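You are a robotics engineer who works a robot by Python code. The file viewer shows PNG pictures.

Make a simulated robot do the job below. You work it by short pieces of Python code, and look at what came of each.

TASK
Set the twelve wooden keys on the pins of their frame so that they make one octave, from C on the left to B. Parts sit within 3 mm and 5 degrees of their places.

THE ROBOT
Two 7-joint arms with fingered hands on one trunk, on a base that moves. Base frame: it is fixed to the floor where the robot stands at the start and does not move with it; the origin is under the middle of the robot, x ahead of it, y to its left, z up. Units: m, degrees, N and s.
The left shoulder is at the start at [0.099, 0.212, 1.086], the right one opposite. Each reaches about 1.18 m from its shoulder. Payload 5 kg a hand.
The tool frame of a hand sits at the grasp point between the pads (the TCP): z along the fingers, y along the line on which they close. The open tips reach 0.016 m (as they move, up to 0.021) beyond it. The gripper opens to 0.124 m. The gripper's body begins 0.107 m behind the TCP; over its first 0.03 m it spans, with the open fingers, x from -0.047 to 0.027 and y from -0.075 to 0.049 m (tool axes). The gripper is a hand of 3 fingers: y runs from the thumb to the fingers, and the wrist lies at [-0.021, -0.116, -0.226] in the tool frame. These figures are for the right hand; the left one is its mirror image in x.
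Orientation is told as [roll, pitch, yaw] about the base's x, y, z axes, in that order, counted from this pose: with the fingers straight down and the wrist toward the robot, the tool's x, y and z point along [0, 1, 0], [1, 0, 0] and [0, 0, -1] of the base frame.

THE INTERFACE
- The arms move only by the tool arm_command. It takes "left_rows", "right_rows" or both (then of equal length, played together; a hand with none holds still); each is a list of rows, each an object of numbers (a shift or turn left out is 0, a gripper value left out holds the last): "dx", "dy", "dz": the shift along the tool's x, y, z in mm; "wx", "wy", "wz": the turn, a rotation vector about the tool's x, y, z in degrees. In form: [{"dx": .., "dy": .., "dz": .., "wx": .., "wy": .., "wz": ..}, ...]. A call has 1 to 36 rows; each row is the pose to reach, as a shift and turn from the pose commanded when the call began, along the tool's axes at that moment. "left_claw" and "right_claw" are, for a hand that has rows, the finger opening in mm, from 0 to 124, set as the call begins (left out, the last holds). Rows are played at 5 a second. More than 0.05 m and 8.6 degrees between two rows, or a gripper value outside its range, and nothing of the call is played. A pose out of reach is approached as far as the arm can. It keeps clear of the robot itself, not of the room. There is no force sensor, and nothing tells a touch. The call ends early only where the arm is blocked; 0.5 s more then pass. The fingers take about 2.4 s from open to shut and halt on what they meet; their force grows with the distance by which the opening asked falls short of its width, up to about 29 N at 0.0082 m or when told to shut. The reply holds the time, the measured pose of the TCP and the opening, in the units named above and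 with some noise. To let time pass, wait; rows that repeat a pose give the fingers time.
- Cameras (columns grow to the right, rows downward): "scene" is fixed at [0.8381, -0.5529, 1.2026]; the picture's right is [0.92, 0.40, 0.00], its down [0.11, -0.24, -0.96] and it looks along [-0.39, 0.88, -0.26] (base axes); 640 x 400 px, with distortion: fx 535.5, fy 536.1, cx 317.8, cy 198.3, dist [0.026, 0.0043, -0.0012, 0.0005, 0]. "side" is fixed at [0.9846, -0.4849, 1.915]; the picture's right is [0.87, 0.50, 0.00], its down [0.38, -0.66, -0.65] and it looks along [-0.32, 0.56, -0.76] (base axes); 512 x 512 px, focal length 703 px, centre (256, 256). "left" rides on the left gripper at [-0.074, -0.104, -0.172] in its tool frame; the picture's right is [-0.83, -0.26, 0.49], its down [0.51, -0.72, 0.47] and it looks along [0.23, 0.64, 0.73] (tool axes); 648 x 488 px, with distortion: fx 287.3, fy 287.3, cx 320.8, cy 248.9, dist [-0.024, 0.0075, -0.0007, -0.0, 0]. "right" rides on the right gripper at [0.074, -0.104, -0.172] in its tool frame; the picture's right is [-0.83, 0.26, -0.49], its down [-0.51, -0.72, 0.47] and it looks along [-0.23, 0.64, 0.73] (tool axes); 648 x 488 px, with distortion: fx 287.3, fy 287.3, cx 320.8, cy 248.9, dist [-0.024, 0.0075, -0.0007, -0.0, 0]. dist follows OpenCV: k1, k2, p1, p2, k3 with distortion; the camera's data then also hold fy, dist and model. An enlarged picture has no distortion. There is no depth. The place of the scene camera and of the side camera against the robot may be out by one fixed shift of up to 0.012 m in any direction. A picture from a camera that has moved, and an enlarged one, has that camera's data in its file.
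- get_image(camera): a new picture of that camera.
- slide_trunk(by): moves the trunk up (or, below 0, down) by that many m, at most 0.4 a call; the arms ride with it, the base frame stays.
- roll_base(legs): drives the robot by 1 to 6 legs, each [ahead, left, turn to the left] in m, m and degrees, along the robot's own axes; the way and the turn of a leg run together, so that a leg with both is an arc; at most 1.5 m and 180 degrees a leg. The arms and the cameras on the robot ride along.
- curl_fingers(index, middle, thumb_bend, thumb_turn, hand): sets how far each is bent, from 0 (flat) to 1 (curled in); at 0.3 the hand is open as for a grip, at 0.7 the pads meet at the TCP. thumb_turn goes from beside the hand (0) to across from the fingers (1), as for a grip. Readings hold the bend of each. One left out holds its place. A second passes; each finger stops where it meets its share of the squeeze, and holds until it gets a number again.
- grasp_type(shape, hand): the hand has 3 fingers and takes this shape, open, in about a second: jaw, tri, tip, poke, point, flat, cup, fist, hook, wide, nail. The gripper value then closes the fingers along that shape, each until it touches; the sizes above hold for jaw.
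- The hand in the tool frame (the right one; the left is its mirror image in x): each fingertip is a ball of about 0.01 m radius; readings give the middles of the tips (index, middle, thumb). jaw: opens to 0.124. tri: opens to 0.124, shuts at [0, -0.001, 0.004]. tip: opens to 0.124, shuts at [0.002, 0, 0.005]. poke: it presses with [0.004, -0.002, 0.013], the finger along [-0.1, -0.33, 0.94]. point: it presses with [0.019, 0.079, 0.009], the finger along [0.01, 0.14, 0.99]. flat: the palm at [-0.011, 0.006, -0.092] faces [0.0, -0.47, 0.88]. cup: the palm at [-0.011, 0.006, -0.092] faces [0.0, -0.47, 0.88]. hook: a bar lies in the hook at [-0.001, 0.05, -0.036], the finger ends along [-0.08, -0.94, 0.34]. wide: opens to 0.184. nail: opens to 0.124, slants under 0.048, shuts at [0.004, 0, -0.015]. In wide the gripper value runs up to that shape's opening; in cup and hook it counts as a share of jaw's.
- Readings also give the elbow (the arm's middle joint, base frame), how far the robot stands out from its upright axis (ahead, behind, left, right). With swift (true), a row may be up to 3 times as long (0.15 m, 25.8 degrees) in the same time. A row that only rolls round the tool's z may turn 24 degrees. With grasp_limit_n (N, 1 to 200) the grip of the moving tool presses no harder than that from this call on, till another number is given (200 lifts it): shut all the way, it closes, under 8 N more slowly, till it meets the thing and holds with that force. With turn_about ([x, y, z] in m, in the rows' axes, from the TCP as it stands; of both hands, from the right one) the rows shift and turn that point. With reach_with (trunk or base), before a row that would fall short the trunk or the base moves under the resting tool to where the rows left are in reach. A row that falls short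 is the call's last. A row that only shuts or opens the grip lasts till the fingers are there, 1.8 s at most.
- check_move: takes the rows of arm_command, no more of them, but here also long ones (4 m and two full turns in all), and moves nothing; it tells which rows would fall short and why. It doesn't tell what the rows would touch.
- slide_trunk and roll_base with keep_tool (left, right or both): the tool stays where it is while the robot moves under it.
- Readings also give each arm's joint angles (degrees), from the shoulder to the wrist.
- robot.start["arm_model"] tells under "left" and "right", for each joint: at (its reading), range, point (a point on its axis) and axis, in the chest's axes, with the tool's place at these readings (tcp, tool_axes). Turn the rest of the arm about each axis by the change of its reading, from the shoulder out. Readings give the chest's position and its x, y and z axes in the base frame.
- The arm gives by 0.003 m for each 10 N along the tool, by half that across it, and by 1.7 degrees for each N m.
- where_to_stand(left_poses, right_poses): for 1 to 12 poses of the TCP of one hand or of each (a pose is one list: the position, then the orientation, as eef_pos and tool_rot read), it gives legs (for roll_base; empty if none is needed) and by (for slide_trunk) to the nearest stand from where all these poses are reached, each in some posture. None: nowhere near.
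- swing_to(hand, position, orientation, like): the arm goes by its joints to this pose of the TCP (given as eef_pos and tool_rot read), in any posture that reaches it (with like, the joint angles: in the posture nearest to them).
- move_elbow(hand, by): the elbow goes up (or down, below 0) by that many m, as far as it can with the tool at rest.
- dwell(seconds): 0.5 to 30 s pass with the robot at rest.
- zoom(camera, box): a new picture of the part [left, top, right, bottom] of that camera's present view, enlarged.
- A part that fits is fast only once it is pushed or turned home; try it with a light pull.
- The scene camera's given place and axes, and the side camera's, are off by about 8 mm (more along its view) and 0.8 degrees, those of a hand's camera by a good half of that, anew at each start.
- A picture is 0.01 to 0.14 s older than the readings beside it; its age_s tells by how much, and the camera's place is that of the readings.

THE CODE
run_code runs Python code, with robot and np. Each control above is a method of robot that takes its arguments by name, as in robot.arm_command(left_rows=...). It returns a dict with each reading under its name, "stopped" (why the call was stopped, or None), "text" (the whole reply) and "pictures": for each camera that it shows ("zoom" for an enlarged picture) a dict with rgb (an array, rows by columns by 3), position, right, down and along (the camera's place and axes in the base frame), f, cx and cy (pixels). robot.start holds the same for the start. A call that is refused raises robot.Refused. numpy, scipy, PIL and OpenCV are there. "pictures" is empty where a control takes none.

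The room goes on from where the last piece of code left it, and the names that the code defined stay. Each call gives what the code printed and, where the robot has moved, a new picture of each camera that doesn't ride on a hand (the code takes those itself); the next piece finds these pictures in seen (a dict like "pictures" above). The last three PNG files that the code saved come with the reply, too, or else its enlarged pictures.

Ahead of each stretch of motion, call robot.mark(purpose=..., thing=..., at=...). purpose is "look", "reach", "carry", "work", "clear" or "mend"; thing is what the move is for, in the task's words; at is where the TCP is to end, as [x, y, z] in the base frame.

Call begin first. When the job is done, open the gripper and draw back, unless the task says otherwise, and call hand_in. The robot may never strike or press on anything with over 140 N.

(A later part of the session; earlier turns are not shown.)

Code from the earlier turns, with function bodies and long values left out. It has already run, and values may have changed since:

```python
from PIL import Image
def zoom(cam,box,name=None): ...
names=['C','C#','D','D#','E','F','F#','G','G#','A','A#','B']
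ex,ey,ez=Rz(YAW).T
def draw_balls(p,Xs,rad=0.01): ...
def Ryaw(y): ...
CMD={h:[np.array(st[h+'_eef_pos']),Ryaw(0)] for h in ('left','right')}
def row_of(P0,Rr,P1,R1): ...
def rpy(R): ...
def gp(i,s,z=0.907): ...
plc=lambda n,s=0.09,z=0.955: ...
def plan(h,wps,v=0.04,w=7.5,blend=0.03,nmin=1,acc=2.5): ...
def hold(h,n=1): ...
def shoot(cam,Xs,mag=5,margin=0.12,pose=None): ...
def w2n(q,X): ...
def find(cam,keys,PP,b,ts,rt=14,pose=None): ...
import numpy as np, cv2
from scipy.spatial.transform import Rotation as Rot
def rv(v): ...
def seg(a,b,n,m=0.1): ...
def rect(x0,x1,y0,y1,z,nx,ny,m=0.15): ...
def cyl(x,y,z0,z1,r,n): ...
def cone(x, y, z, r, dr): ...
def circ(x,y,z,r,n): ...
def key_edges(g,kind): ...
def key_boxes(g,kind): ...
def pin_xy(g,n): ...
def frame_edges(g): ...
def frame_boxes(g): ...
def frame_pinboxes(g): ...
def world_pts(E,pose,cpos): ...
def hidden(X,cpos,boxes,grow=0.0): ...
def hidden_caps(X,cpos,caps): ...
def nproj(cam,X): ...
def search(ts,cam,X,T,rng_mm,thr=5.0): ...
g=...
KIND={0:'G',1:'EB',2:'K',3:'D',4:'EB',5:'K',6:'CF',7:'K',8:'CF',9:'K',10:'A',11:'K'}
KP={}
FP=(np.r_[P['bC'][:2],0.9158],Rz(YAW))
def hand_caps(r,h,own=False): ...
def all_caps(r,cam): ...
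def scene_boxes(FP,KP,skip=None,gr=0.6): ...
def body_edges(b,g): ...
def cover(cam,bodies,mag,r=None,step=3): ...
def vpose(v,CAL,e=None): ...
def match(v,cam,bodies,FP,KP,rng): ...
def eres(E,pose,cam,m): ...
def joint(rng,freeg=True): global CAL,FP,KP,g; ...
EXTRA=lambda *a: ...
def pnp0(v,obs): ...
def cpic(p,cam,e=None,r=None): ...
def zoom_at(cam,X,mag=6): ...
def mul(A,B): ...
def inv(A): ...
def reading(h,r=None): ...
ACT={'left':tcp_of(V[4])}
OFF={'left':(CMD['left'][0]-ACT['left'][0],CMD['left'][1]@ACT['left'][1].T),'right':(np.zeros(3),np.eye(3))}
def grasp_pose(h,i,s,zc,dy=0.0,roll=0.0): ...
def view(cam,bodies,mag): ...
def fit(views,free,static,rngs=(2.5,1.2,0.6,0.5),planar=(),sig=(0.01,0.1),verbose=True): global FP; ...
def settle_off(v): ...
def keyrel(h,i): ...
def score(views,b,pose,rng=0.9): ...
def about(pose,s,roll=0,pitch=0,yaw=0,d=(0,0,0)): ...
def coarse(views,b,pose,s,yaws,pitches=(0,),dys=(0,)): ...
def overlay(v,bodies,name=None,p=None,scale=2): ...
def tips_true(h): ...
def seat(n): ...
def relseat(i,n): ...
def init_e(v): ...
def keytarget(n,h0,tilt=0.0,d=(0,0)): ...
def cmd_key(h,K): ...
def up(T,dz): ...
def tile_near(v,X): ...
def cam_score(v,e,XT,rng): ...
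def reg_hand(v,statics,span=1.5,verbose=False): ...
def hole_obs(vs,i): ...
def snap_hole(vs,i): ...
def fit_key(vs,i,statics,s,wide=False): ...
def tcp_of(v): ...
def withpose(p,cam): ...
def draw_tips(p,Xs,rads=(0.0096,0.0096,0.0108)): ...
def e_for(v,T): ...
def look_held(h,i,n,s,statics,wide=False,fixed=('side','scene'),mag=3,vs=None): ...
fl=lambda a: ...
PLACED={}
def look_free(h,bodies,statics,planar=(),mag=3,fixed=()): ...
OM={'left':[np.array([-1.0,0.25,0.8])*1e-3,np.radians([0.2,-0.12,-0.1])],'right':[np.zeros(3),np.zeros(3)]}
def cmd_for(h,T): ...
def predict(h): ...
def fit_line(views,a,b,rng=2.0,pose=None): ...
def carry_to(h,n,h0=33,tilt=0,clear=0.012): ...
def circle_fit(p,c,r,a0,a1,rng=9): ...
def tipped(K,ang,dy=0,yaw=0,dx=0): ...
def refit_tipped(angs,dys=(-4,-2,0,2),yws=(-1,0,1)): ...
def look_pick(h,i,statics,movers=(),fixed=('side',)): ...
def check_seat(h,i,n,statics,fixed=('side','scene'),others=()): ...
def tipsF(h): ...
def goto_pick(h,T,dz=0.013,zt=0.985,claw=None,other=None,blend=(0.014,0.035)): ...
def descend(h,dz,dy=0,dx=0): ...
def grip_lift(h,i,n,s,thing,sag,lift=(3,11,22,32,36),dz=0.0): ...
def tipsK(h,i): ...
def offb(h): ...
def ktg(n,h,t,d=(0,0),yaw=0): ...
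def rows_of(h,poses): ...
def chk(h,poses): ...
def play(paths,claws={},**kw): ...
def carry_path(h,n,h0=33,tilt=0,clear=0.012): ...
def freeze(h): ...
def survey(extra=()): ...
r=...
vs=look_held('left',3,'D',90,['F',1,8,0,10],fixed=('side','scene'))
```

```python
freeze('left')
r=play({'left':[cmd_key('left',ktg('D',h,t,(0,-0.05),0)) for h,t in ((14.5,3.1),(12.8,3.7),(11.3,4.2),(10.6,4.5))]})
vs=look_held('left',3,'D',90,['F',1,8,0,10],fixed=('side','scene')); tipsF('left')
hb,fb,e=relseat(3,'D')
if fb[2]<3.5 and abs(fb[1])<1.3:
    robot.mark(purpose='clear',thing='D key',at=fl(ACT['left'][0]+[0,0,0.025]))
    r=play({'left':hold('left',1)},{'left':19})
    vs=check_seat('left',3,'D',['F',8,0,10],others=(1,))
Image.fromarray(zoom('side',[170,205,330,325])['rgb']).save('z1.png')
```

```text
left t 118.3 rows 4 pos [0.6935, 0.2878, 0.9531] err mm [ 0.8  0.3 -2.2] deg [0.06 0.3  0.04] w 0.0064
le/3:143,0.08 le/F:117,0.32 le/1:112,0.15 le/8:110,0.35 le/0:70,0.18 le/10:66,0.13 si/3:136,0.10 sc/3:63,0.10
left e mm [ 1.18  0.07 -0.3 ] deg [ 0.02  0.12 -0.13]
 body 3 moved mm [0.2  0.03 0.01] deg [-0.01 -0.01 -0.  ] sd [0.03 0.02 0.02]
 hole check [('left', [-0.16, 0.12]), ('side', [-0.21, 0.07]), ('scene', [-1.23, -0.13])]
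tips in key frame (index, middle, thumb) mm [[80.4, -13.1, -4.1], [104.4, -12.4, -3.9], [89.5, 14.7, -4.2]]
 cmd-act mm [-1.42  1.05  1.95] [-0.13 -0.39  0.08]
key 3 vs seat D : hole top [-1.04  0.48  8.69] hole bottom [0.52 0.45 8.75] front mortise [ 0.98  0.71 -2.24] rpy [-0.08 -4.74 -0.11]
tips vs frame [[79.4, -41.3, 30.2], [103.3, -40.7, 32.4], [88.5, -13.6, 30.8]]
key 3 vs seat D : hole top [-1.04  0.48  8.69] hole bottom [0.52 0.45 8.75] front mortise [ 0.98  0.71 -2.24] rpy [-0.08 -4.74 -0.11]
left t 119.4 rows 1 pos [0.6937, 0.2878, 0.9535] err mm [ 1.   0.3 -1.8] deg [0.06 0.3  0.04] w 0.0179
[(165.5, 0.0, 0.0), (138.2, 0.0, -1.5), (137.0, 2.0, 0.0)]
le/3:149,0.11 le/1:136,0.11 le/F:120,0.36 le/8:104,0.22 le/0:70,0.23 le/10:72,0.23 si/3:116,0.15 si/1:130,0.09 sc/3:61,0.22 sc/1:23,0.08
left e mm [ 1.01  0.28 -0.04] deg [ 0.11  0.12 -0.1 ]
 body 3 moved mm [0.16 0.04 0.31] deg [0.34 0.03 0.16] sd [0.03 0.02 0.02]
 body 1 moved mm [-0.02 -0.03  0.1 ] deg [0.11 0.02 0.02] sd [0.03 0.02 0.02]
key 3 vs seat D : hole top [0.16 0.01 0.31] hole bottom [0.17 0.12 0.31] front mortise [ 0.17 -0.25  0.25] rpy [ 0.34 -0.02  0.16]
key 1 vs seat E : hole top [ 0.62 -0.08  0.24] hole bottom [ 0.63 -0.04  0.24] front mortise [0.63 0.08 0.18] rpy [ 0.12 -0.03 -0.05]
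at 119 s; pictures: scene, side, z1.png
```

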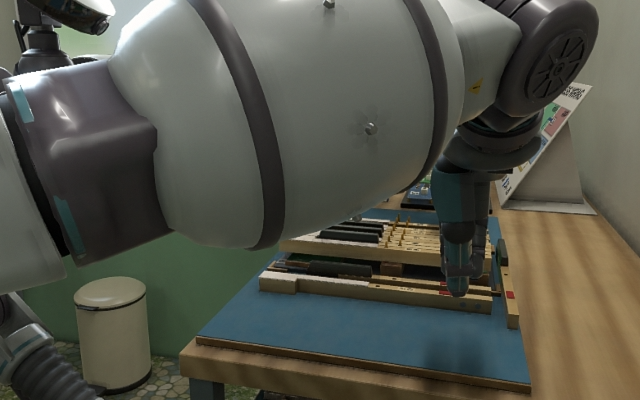

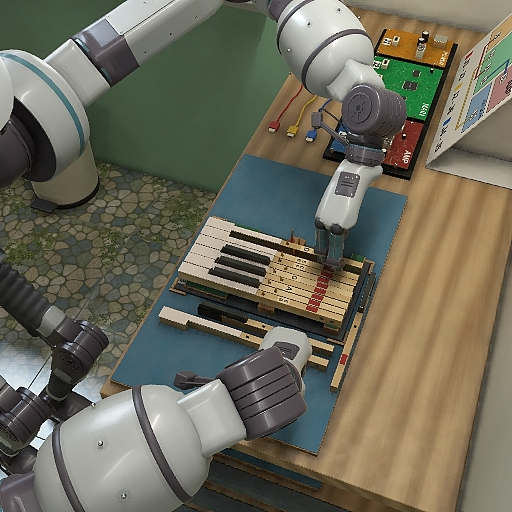

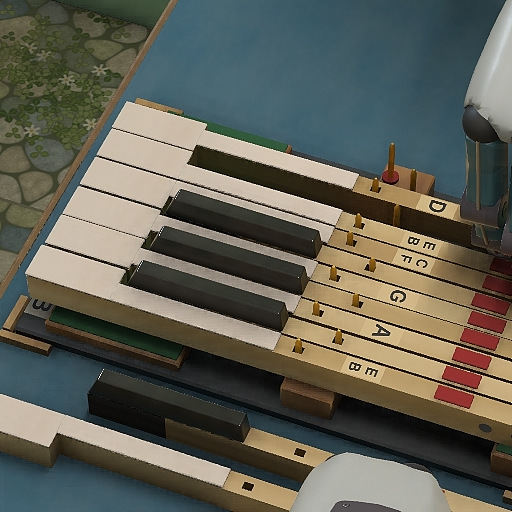

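```python
print(((KP[5][0]-FP[0])@FP[1]*1e3).round(1))
OM['left']=[np.array([-1.5,0.0,1.2])*1e-3,np.radians([-0.1,-0.15,0.0])]; OFF['left']=(np.array([-1.2,-0.5,1.2])*1e-3,rv(OM['left'][1]))
TL=grasp_pose('left',5,-56,12.3,dy=0.0,roll=-1.2)
robot.mark(purpose='reach',thing='black key',at=fl(TL[0]))
Tq=cmd_for('left',up(TL,0.012)); c=CMD['left']
pL=plan('left',[(np.r_[c[0][:2],0.988],c[1]),(np.r_[Tq[0][:2],0.988],Tq[1]),Tq],blend=[0.015,0.012]); 
pL=pL[:-3]+[up(Tq,d) for d in np.linspace(pL[-4][0][2]-Tq[0][2],0,6)[1:]] if np.linalg.norm(pL[-4][0][:2]-Tq[0][:2])<0.004 else pL
print(np.round([q[0] for q in pL],3).tolist()); t=chk('left',pL); assert t.startswith('every'),t
```

```text
[  17.9 -195.6   -8.8]
[[0.693, 0.288, 0.963], [0.691, 0.285, 0.984], [0.675, 0.254, 0.988], [0.657, 0.22, 0.988], [0.639, 0.187, 0.988], [0.621, 0.153, 0.988], [0.604, 0.119, 0.988], [0.594, 0.101, 0.969], [0.594, 0.101, 0.947], [0.594, 0.101, 0.939]]
at 119 s; pictures: scene, side
```

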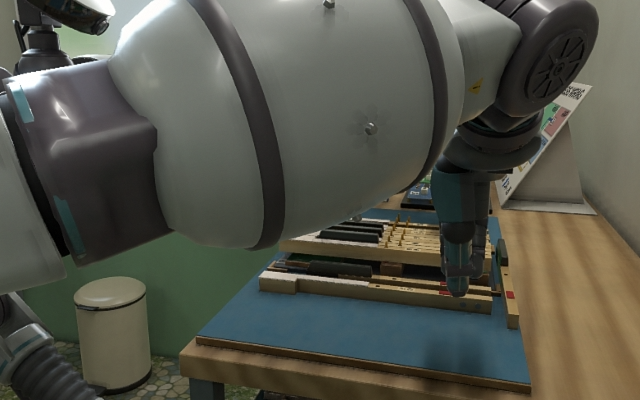

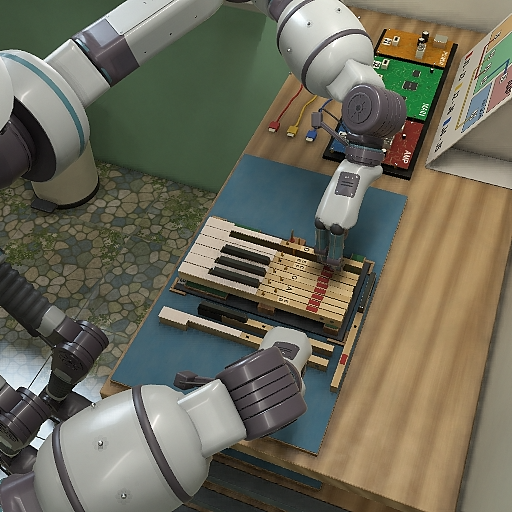

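```python
r=play({'left':pL},{'left':15.9}); print(r['left_fingertips'])
vl=look_pick('left',5,['F',4,2,10,6,9,0],fixed=('side','scene')); tipsF('left')
overlay(vl[0],[5,6,4,10,'F'],'z1.png');
```

```text
left t 121.8 rows 10 pos [0.5968, 0.1008, 0.9397] err mm [2.9 0.2 0.2] deg [ 0.23 -0.03  0.04] w 0.016
[[-0.0094, 0.0181, 0.0055], [0.0152, 0.0177, 0.005], [0.0002, -0.0191, 0.0041]]
le/5:75,0.12 le/F:18,0.77 le/4:122,0.13 le/2:84,0.30 le/10:91,0.14 le/6:63,0.19 le/9:41,0.23 le/0:93,0.21 si/5:25,0.06 sc/5:68,0.09
left e mm [0.72 0.14 0.26] deg [-0.03  0.21  0.07]
 body 5 moved mm [-0.02 -0.03 -0.  ] deg [-0.02  0.   -0.  ] sd [0.03 0.03 0.02]
 cmd-act mm [-2.82  0.52 -0.49] [-0.19 -0.17  0.02] key rpy [-0.02  0.    8.87]
tips in key frame (index, middle, thumb) mm [[-64.0, -19.2, 25.3], [-39.4, -18.8, 25.8], [-54.4, 18.1, 26.0]]
tips vs frame [[-46.1, -214.8, 16.6], [-21.5, -214.4, 17.0], [-36.5, -177.5, 17.2]]
at 122 s; pictures: scene, side, z1.png
```

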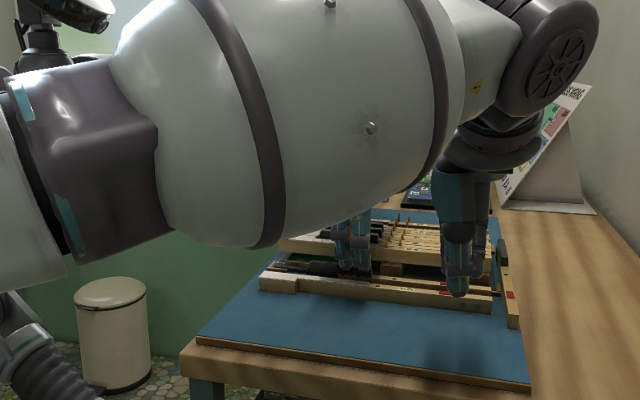

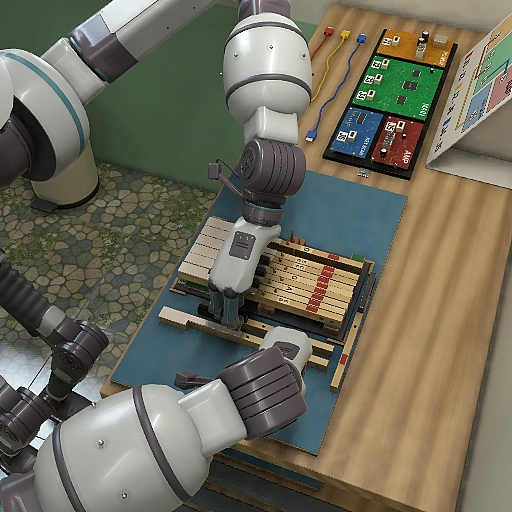

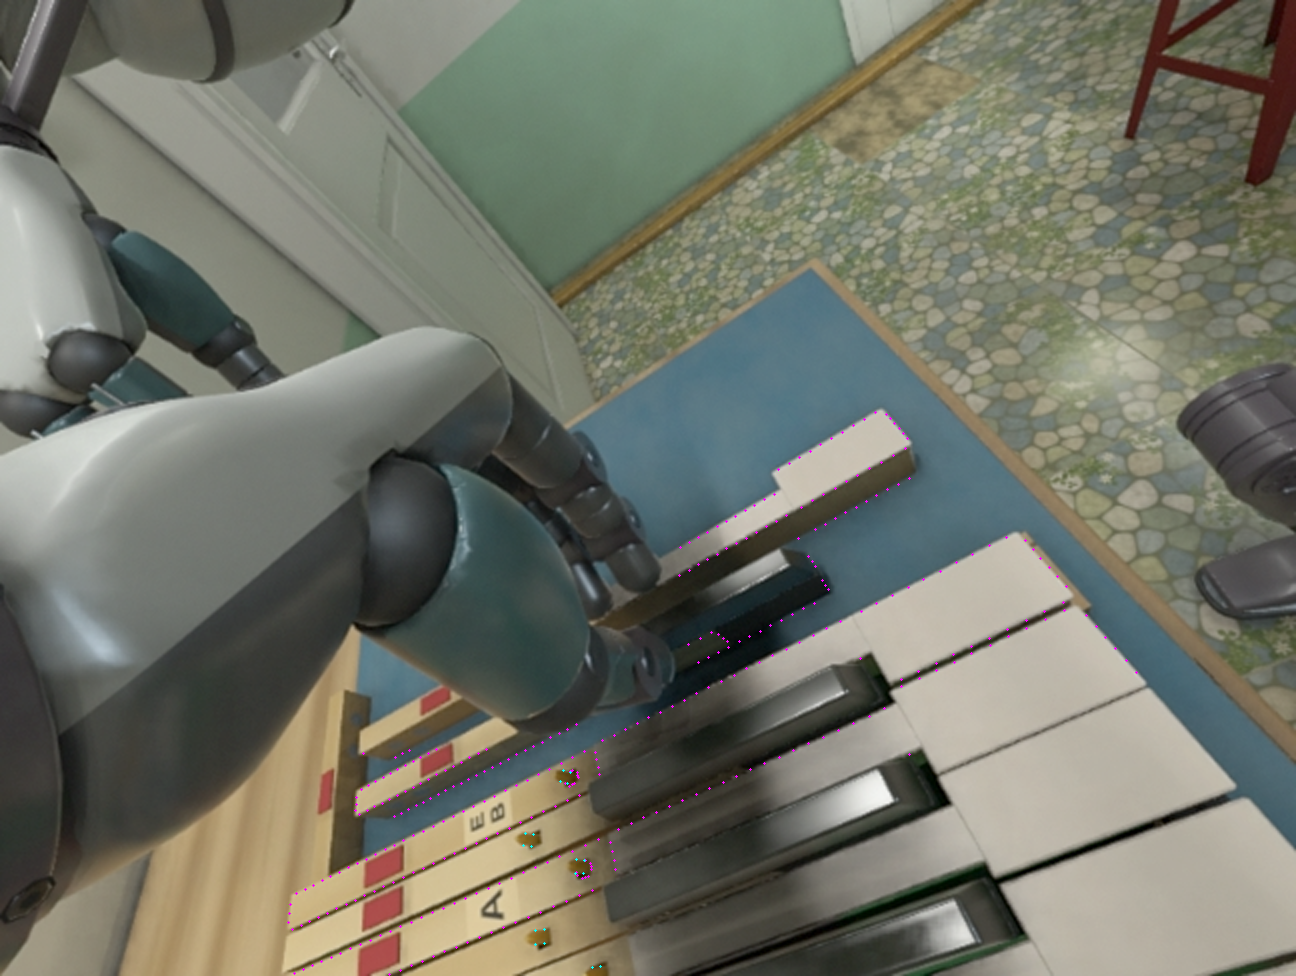

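```python
import inspect
print(tipsK('left',5).round(1))
for j in KP: print(j, KIND[j] if j in KIND else None, ((KP[j][0]-KP[5][0])@KP[5][1]*1e3).round(1) if j!='F' else None)
print(((FP[0]-KP[5][0])@KP[5][1]*1e3).round(1))
print(g if isinstance(g,dict) else g)
```

```text
[[-64.  -19.2  25.3]
 [-39.4 -18.8  25.8]
 [-54.4  18.1  26. ]]
0 G [-17.   98.   27.8]
1 EB [-17.3 138.4  28. ]
2 K [-0.2 57.7 27.8]
3 D [-17.8 167.1  28.1]
4 EB [-18.   44.2  27.9]
5 K [0. 0. 0.]
6 CF [-18. -30.  -0.]
7 K [ -1.  111.4  27.9]
8 CF [-17.1 124.8  27.9]
9 K [ 0.9 85.1 27.9]
10 A [-17.1  71.6  27.9]
11 K [145.6  56.5   0. ]
[-18.  195.6   8.9]
{'H': np.float64(18.90946646871185), 'wk': np.float64(11.659579632396646), 'xb': np.float64(142.03443943117725), 'f0': 78, 'f1': 98, 'iz': np.float64(1.5126677251652596), 'hw': np.float64(22.433671685710948), 'xh': np.float64(-108.28835068309944), 'xi': np.float64(-12.091193296162833), 'xf': np.float64(-159.5100895350505), 'io': np.float64(0.023259275606435977), 'hx': np.float64(5.442917040166999), 'hy': np.float64(4.415384110664801), 'kx': np.float64(-121.9427092964798), 'kp': np.float64(-76.03781521930033), 'w_CF': np.float64(12.371214061773815), 'w_EB': np.float64(12.427442162533113), 'w_D': np.float64(12.43763916458841), 'w_G': np.float64(12.369583537502942), 'w_A': np.float64(12.392951643535593), 'hc_CF': np.float64(-5.036400403400842), 'hc_EB': np.float64(5.020126979667174), 'hc_D': np.float64(0.012660156648458341), 'hc_G': np.float64(-1.6440888634524213), 'hc_A': np.float64(1.6611602229814078), 'bk': 18, 'fk': -80, 'fw': -133, 'fy0': np.float64(-5.013076054837625), 'fp': np.float64(23.56719109936547), 'pr': np.float64(1.7308065604549592), 'wr': np.float64(4.944600418957371), 'a0': np.float64(-145.89448152635106), 'a1': np.float64(-67.34542667636131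), 'ay0': np.float64(-162.1080748038422), 'ay1': np.float64(10.595320917458336), 'az': np.float64(-10.13733572129644), 'c0': np.float64(115.26058850201886), 'c1': np.float64(138.2905784629106), 'cy0': np.float64(-161.8362855032506), 'cy1': np.float64(10.652355493763661), 'cz': np.float64(-0.1559124898237188), 'yC': 0.0, 'yC#': np.float64(-14.429904988881662), 'yD': np.float64(-28.561286961592202), 'yD#': np.float64(-42.69704676426974), 'yE': np.float64(-57.145094646168154), 'yF': np.float64(-70.63410161197969), 'yF#': np.float64(-84.08748707119071), 'yG': np.float64(-97.6168193018026), 'yG#': np.float64(-111.0687974206197), 'yA': np.float64(-124.5285132653762), 'yA#': np.float64(-137.98319508282574), 'yB': np.float64(-151.45158071989582)}
at 122 s; pictures: none, as the robot has not moved
```

```python
descend('left',12.3,dy=0.7)
vs=look_pick('left',5,['F',4,2,10,6,9,0],movers=(),fixed=('side','scene'))
print(tipsK('left',5).round(1)); tipsF('left')
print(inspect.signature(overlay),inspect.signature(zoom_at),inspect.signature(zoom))
```

```text
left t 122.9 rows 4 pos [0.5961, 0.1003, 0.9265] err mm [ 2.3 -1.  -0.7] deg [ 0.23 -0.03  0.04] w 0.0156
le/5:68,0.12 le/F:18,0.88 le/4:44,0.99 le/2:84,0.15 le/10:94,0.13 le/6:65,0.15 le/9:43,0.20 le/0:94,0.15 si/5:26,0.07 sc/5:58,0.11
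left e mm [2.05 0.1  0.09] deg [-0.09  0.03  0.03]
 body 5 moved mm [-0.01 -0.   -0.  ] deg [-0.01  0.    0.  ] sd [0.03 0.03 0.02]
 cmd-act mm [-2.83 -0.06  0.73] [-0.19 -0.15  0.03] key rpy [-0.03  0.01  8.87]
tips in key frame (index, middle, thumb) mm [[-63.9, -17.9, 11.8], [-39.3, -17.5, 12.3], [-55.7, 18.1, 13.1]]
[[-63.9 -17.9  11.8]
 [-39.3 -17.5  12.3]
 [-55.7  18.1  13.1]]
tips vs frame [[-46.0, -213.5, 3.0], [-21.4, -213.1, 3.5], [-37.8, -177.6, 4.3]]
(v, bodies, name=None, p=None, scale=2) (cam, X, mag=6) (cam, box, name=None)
at 123 s; pictures: scene, side, 1175_zoom.png, 1177_zoom.png, 1178_zoom.png
```

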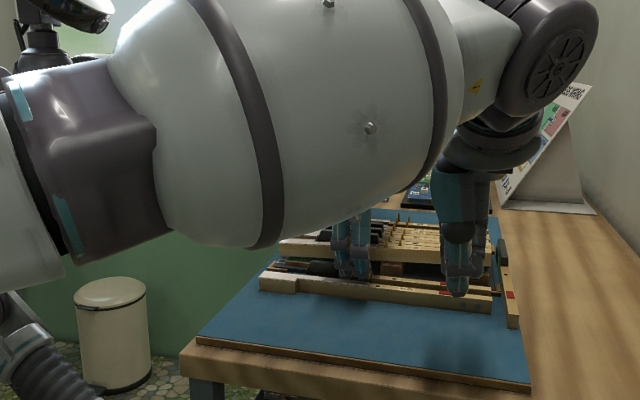

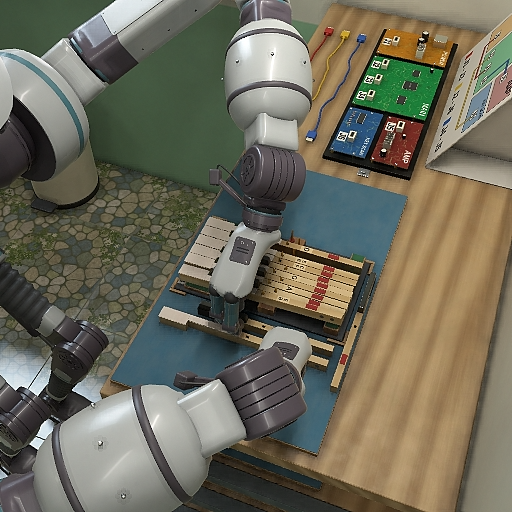

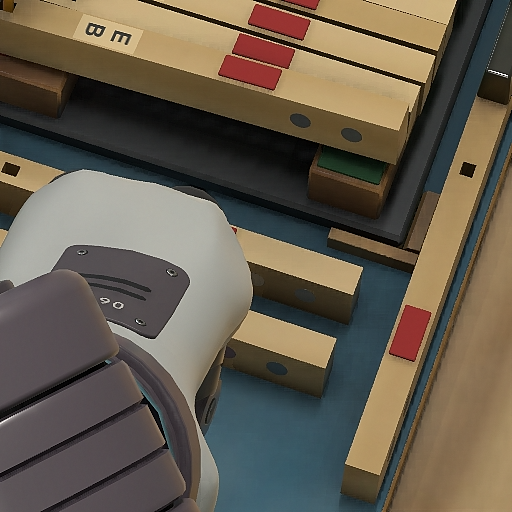

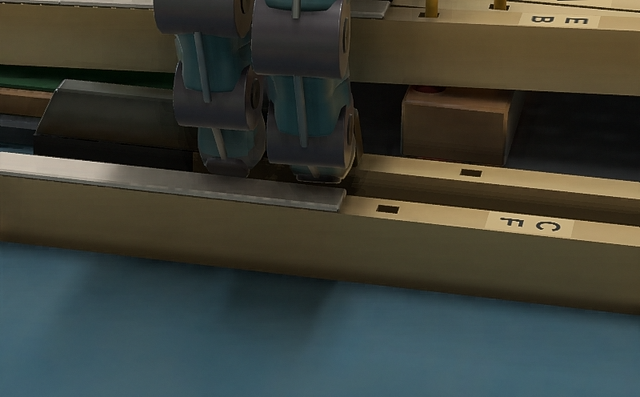

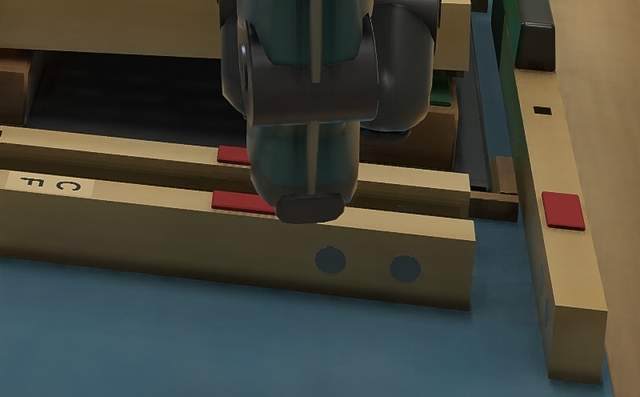

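```python
grip_lift('left',5,'D#',-53,'black key (D sharp)',+1.6,lift=(3,11,23,36,44,47),dz=0.0)
vs=look_held('left',5,'D#',-53,['F',4,2,10,6,9,0,7,8],wide=True)
overlay(vs[0],[5,'F'],'a.png')
```

```text
left t 124.2 rows 1 pos [0.5953, 0.1013, 0.9259] err mm [ 1.5  0.  -1.3] deg [ 0.12  0.05 -0.06] w 0.0063
left t 125.7 rows 6 pos [0.5949, 0.1007, 0.9726] err mm [ 1.1 -0.6 -1.6] deg [0.1  0.15 0.13] w 0.0061
[[-0.0087, 0.0126, 0.0033], [0.0151, 0.012, 0.0037], [-0.0005, -0.012, 0.0031]]
coarse [(99.7, -0.0, -0.7, 0.0), (95.9, -0.7, -0.7, 1.5), (94.6, 0.7, -0.7, -1.5)]
le/5:77,0.10 le/F:20,0.61 le/4:84,0.82 le/2:86,0.14 le/10:96,0.13 le/6:8,0.18 le/9:43,0.20 le/0:89,0.30 le/7:5,0.77 le/8:29,0.72 si/5:60,0.14 sc/5:87,0.12
left e mm [ 2.21  1.2  -1.54] deg [0.08 0.05 0.02]
 body 5 moved mm [0.03 0.   0.01] deg [ 0.01 -0.02 -0.02] sd [0.03 0.03 0.02]
 hole check [('side', [-0.09, 0.14]), ('scene', [0.04, 0.07])]
tips in key frame (index, middle, thumb) mm [[-62.9, -11.4, 12.6], [-39.1, -10.8, 12.8], [-54.7, 13.2, 11.7]]
 cmd-act mm [-1.95  0.07  2.38] [-0.21 -0.09  0.01]
key 5 vs seat D# : hole top [  -1.6  -153.42   17.7 ] hole bottom [  -2.11 -152.77   17.72] front mortise [  -2.07 -152.76   20.35] rpy [ 1.98  1.54 -0.01]
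at 126 s; pictures: scene, side, a.png
```

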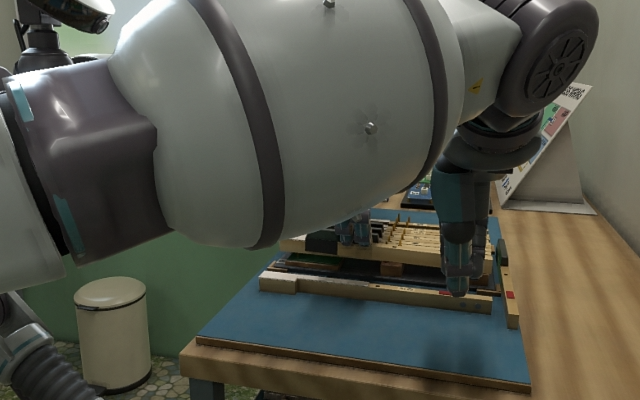

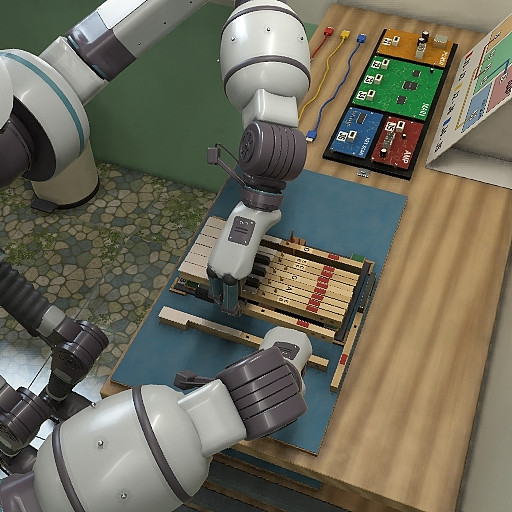

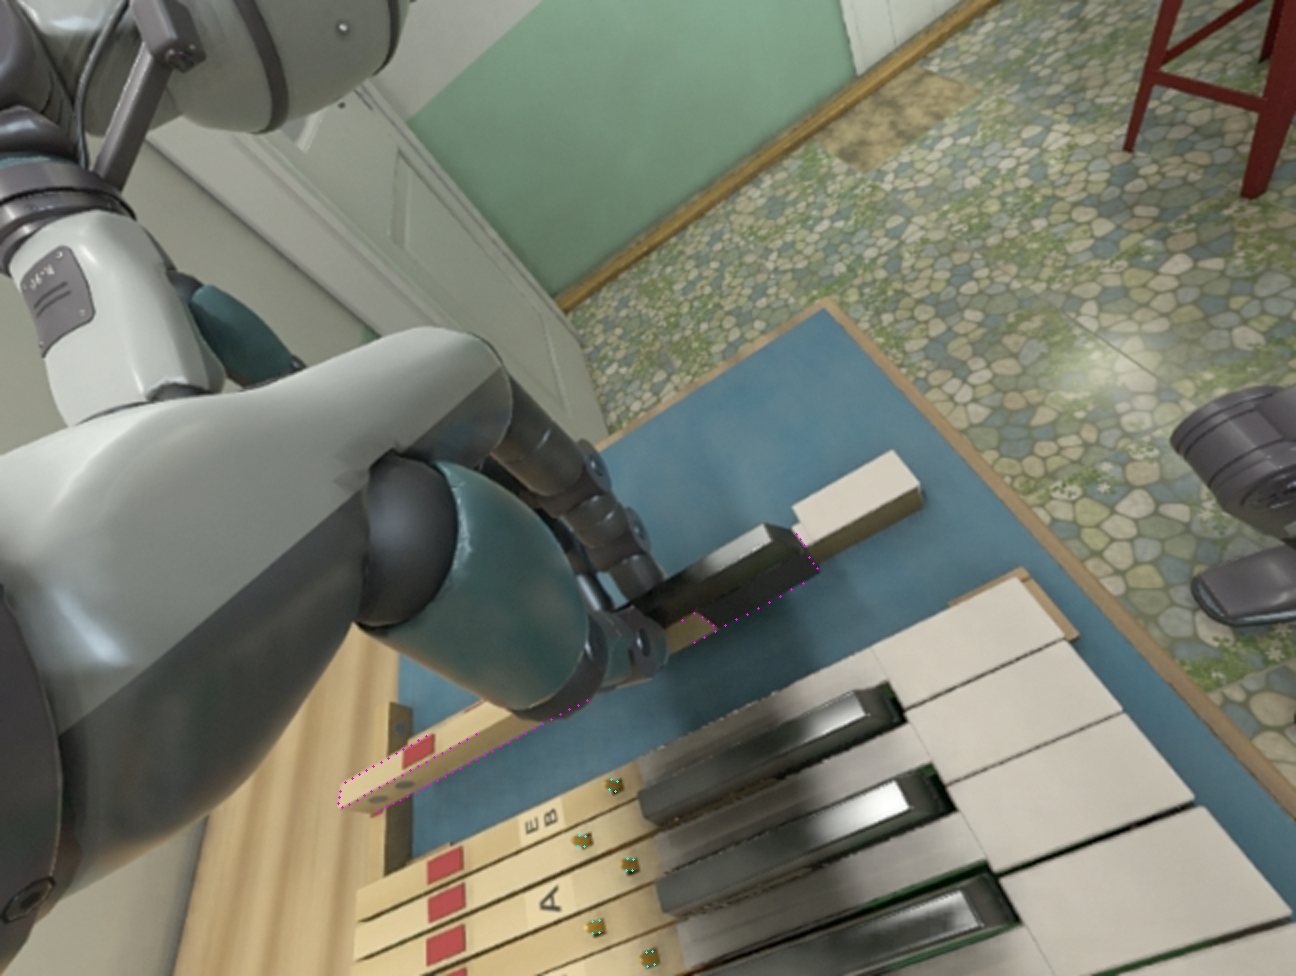

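```python
print(OM['left'])
carry_to('left','D#',35.5,0,0.012)
vs=look_held('left',5,'D#',-53,['F',3,1,8,7,0])
tipsF('left')
overlay(vs[0],[5,'F',3,1],'a.png')
```

```text
[array([-0.0015,  0.    ,  0.0012]), array([-0.0017, -0.0026,  0.    ])]
left t 127.7 rows 8 pos [0.5748, 0.2545, 0.9863] err mm [ 3.4  1.  -3.7] deg [ 0.03  0.11 -0.04] w 0.0061
le/5:69,0.11 le/F:114,0.34 le/3:194,0.17 le/1:55,0.05 le/8:30,0.33 le/7:2,0.91 le/0:31,0.47 si/5:115,0.11 sc/5:60,0.10
left e mm [ 0.61  1.41 -0.61] deg [0.19 0.01 0.04]
 body 5 moved mm [ 0.01  0.01 -0.01] deg [-0.01 -0.   -0.  ] sd [0.04 0.03 0.02]
 hole check [('side', [-0.01, 0.07]), ('scene', [-0.02, -0.14])]
tips in key frame (index, middle, thumb) mm [[-63.0, -11.6, 12.2], [-39.2, -11.0, 12.6], [-54.8, 13.0, 11.4]]
 cmd-act mm [-2.82 -0.4   2.29] [-0.24  0.   -0.01]
key 5 vs seat D# : hole top [ 1.06  0.47 35.22] hole bottom [ 0.99  0.48 35.22] front mortise [ 0.99  0.54 35.62] rpy [ 0.05  0.23 -0.04]
tips vs frame [[-43.9, -53.8, 66.6], [-20.1, -53.2, 66.9], [-35.6, -29.2, 65.7]]
at 128 s; pictures: scene, side, a.png
```

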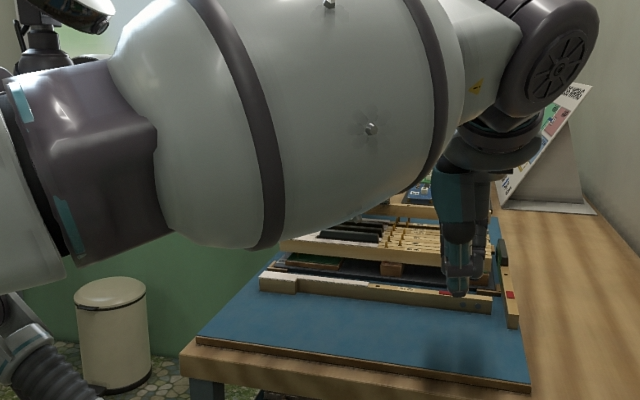

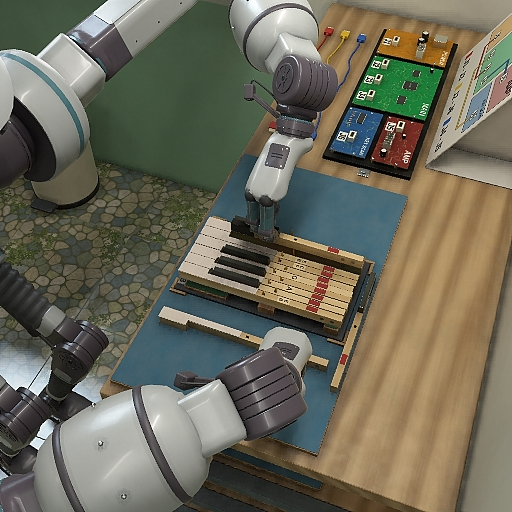

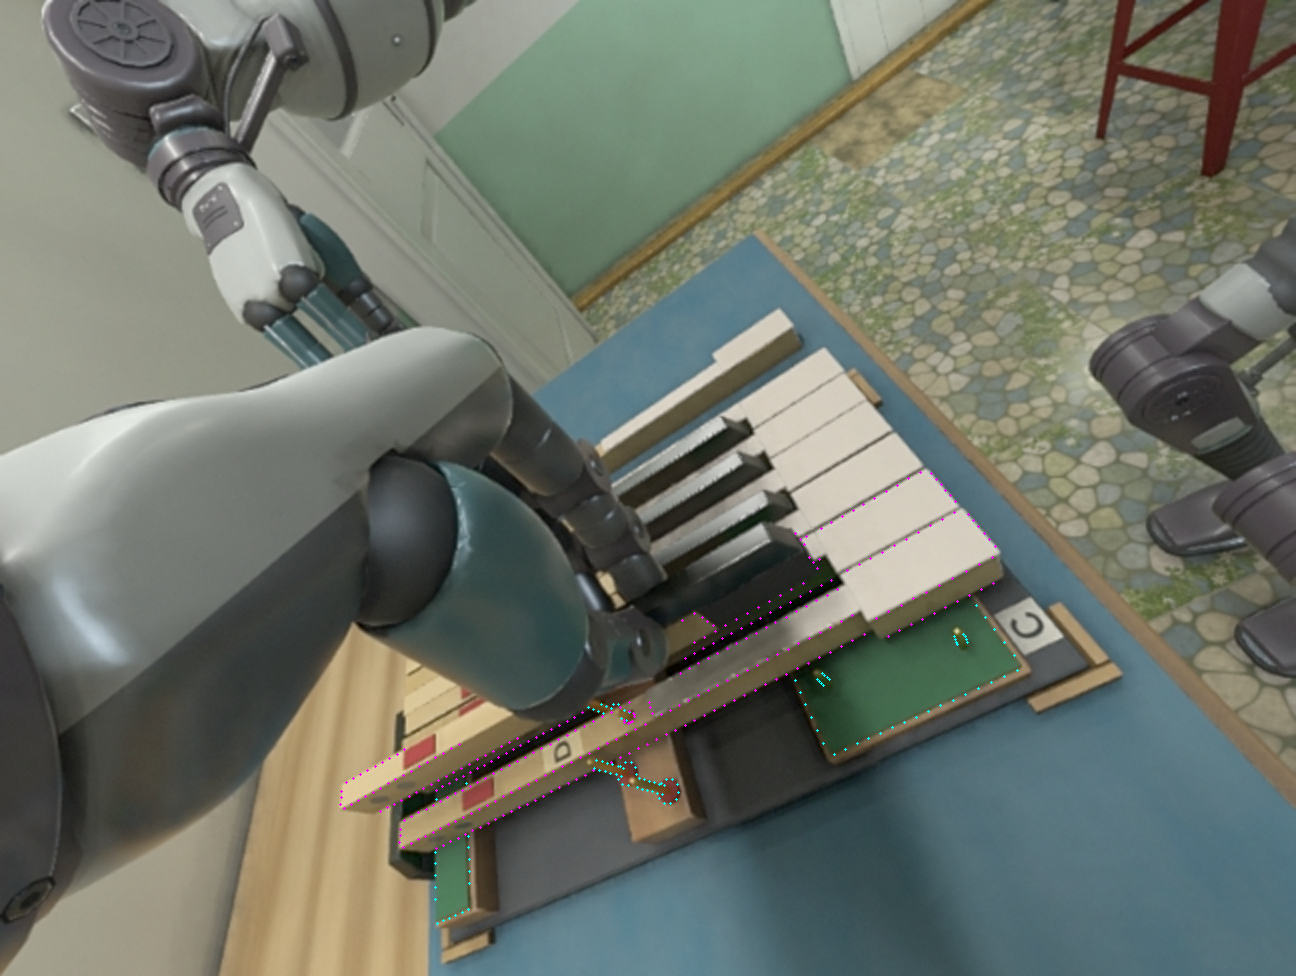

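```python
print(offb('left')[0]*1e3)
h='left'
play({h:[cmd_key(h,ktg('D#',z,0,(0,0))) for z in (33.5,31,28,25.5,23.8,23.2)]})
vs=look_held('left',5,'D#',-53,['F',3,1,8,7,0])
tipsF('left')
overlay(vs[0],[5,'F',3,1],'a.png')
```

```text
[-2.425  -0.1814  1.8569]
left t 129.2 rows 6 pos [0.5722, 0.254, 0.9753] err mm [ 1.5  0.9 -2. ] deg [ 0.25 -0.04 -0.05] w 0.0061
le/5:69,0.10 le/F:107,0.37 le/3:181,0.18 le/1:17,0.08 le/8:41,0.24 le/7:1,0.72 le/0:30,0.35 si/5:117,0.10 sc/5:61,0.10
left e mm [ 0.86 -0.08  0.29] deg [0.22 0.05 0.06]
 body 5 moved mm [-0.08  0.    0.  ] deg [-0.01  0.01 -0.  ] sd [0.04 0.03 0.02]
 hole check [('side', [0.03, 0.08]), ('scene', [0.12, 0.05])]
tips in key frame (index, middle, thumb) mm [[-63.0, -11.6, 12.4], [-39.2, -11.0, 12.8], [-54.8, 13.0, 11.5]]
 cmd-act mm [-1.73  0.1   2.17] [-0.5   0.03 -0.  ]
key 5 vs seat D# : hole top [-0.64 -0.13 22.85] hole bottom [-0.59 -0.02 22.85] front mortise [-0.59 -0.03 22.59] rpy [ 0.32 -0.15  0.  ]
tips vs frame [[-45.7, -54.5, 53.9], [-21.9, -53.9, 54.3], [-37.5, -29.9, 53.2]]
at 129 s; pictures: scene, side, a.png
```

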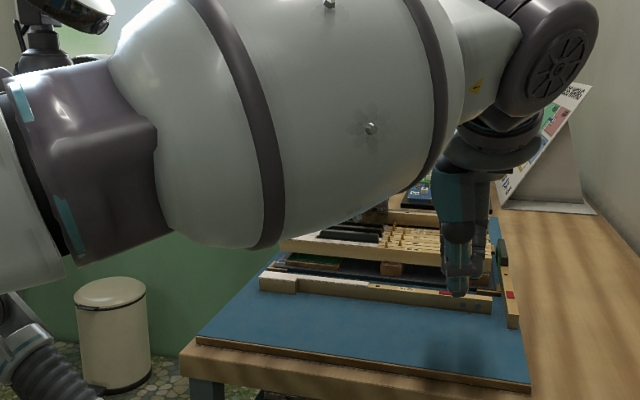

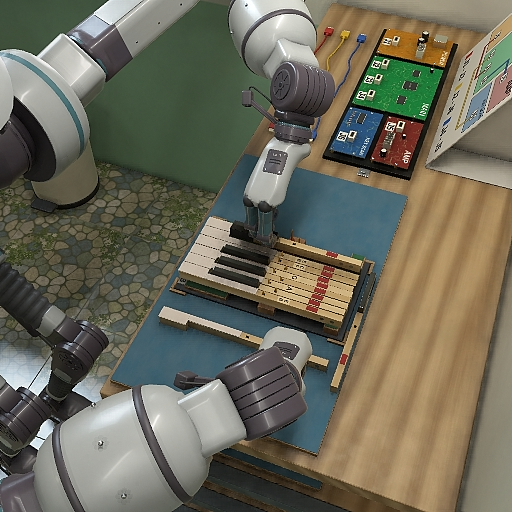

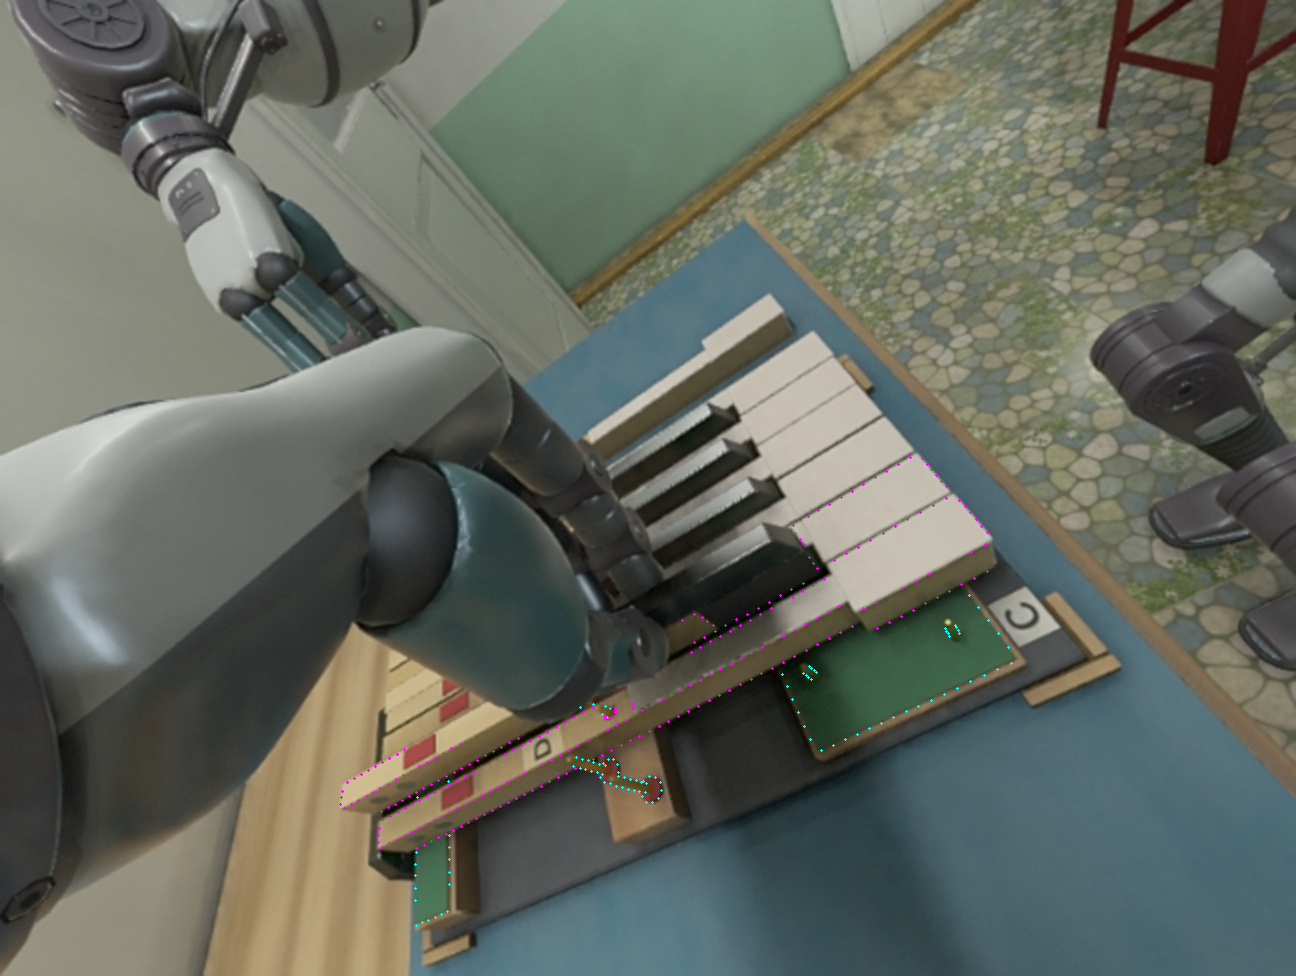

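```python
freeze(h)
play({h:[cmd_key(h,ktg('D#',z,t,(0.3,0))) for z,t in ((21.8,1.1),(19,1.9),(15.5,2.3),(12,2.3),(9,2.3),(7.2,2.3))]})
vs=look_held('left',5,'D#',-53,['F',3,1,8,7,0])
tipsF('left')
overlay(vs[0],[5,'F',3,1],'a.png')
```

```text
left t 130.7 rows 6 pos [0.5729, 0.2528, 0.9597] err mm [ 2.1 -0.5  0.1] deg [-0.07  0.17  0.15] w 0.0061
le/5:37,0.08 le/F:100,0.41 le/3:165,0.13 le/1:33,0.08 le/8:51,0.22 le/7:1,1.64 le/0:29,0.30 si/5:74,0.05 sc/5:38,0.10
left e mm [ 2.1   0.13 -0.31] deg [ 0.25 -0.06  0.14]
 body 5 moved mm [-0.12 -0.02  0.  ] deg [-0.11 -0.01 -0.  ] sd [0.05 0.04 0.03]
 hole check [('side', [0.12, -0.08])]
tips in key frame (index, middle, thumb) mm [[-63.1, -11.5, 12.5], [-39.3, -11.0, 13.1], [-54.7, 13.0, 11.2]]
 cmd-act mm [-2.26  0.95  1.05] [-0.25 -0.15 -0.05]
key 5 vs seat D# : hole top [ 0.19 -0.46  7.5 ] hole bottom [ 0.65 -0.15  7.51] front mortise [ 0.68 -0.64  5.1 ] rpy [ 0.94 -1.41  0.29]
tips vs frame [[-45.1, -55.2, 37.1], [-21.3, -54.6, 38.4], [-36.9, -30.6, 36.5]]
at 131 s; pictures: scene, side, a.png
```

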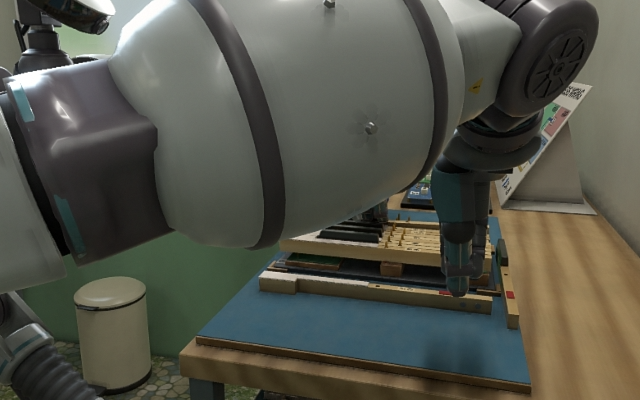

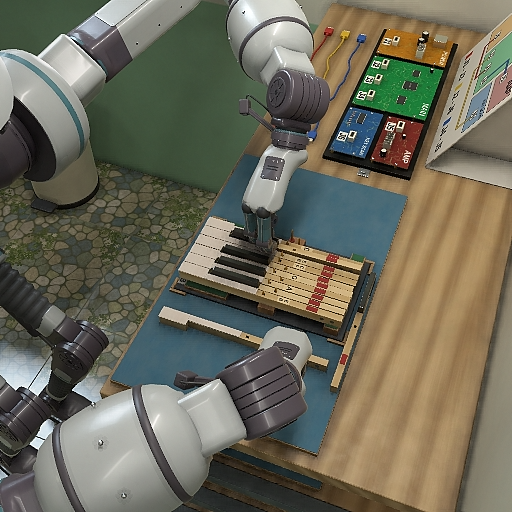

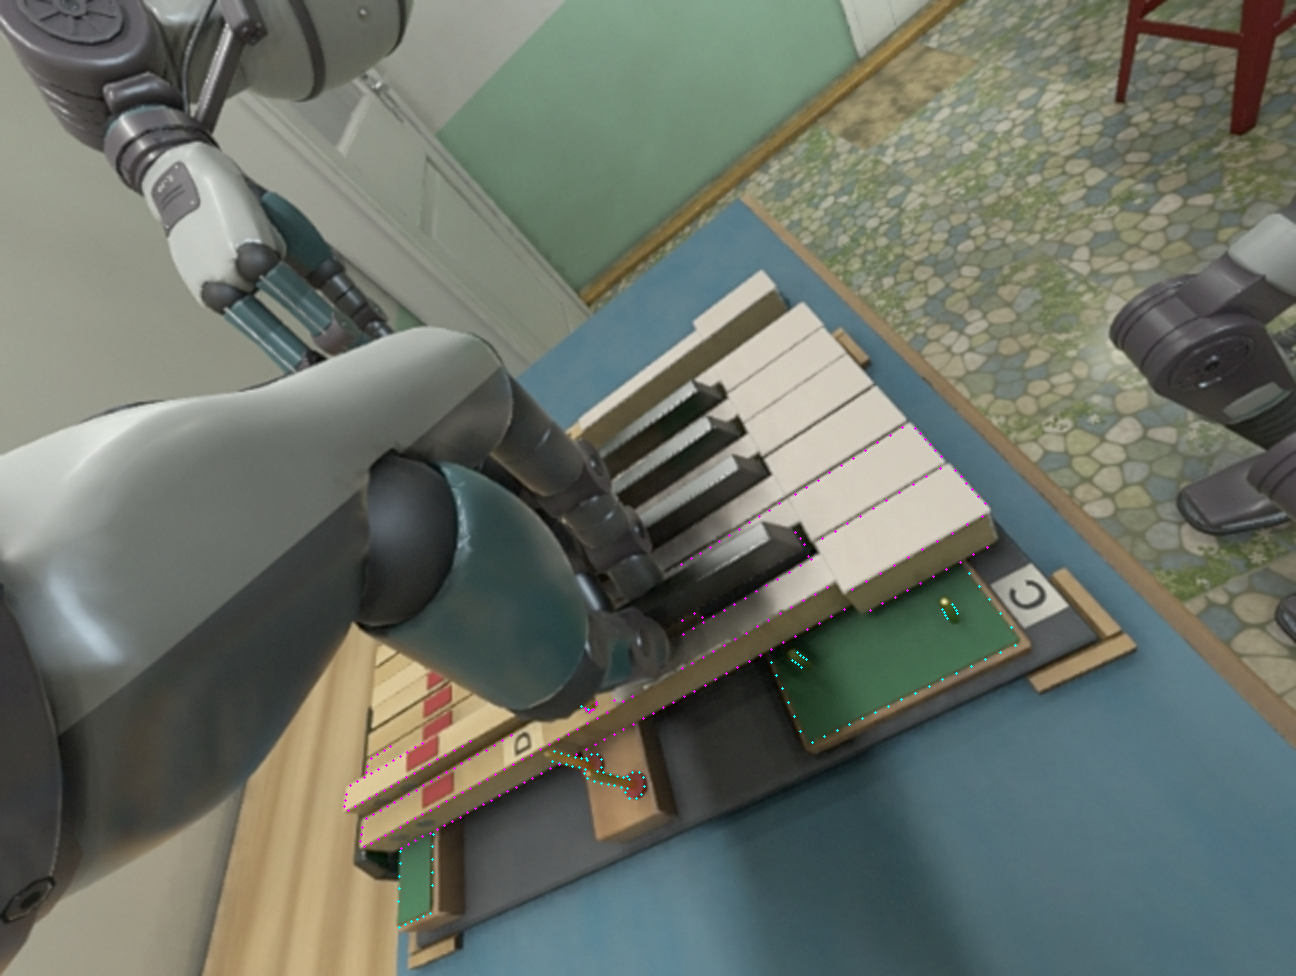

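```python
c=CMD[h]
play({h:[(c[0]+(-ez*d+ey*0.3-ex*0.2)*1e-3,c[1]) for d in (1.2,1.9)]})
vs=look_held('left',5,'D#',-53,['F',3,1,8,7,0])
tipsF('left')
```

```text
left t 131.3 rows 2 pos [0.5724, 0.2523, 0.9563] err mm [ 1.9 -1.3 -1.4] deg [ 0.03  0.18 -0.05] w 0.0061
le/5:36,0.03 le/F:99,0.48 le/3:59,0.94 le/1:34,0.24 le/8:50,0.18 le/7:1,1.66 le/0:29,0.18 si/5:73,0.05 sc/5:35,0.07
left e mm [ 0.84 -1.23 -0.41] deg [0.39 0.03 0.15]
 body 5 moved mm [-0.09 -0.14  0.06] deg [-0.13 -0.13 -0.08] sd [0.05 0.04 0.04]
 hole check [('side', [0.13, -0.07])]
tips in key frame (index, middle, thumb) mm [[-63.1, -11.7, 12.2], [-39.3, -11.1, 12.9], [-54.8, 12.9, 11.2]]
 cmd-act mm [-2.27  1.08  1.32] [-0.35 -0.15 -0.1 ]
key 5 vs seat D# : hole top [ 0.04 -0.36  5.55] hole bottom [ 0.54 -0.14  5.56] front mortise [ 0.57 -0.45  3.01] rpy [ 0.66 -1.49  0.18]
tips vs frame [[-45.3, -55.0, 34.9], [-21.5, -54.4, 36.2], [-37.1, -30.4, 34.3]]
at 131 s; pictures: scene, side, 1246_zoom.png, 1248_zoom.png, 1249_zoom.png
```

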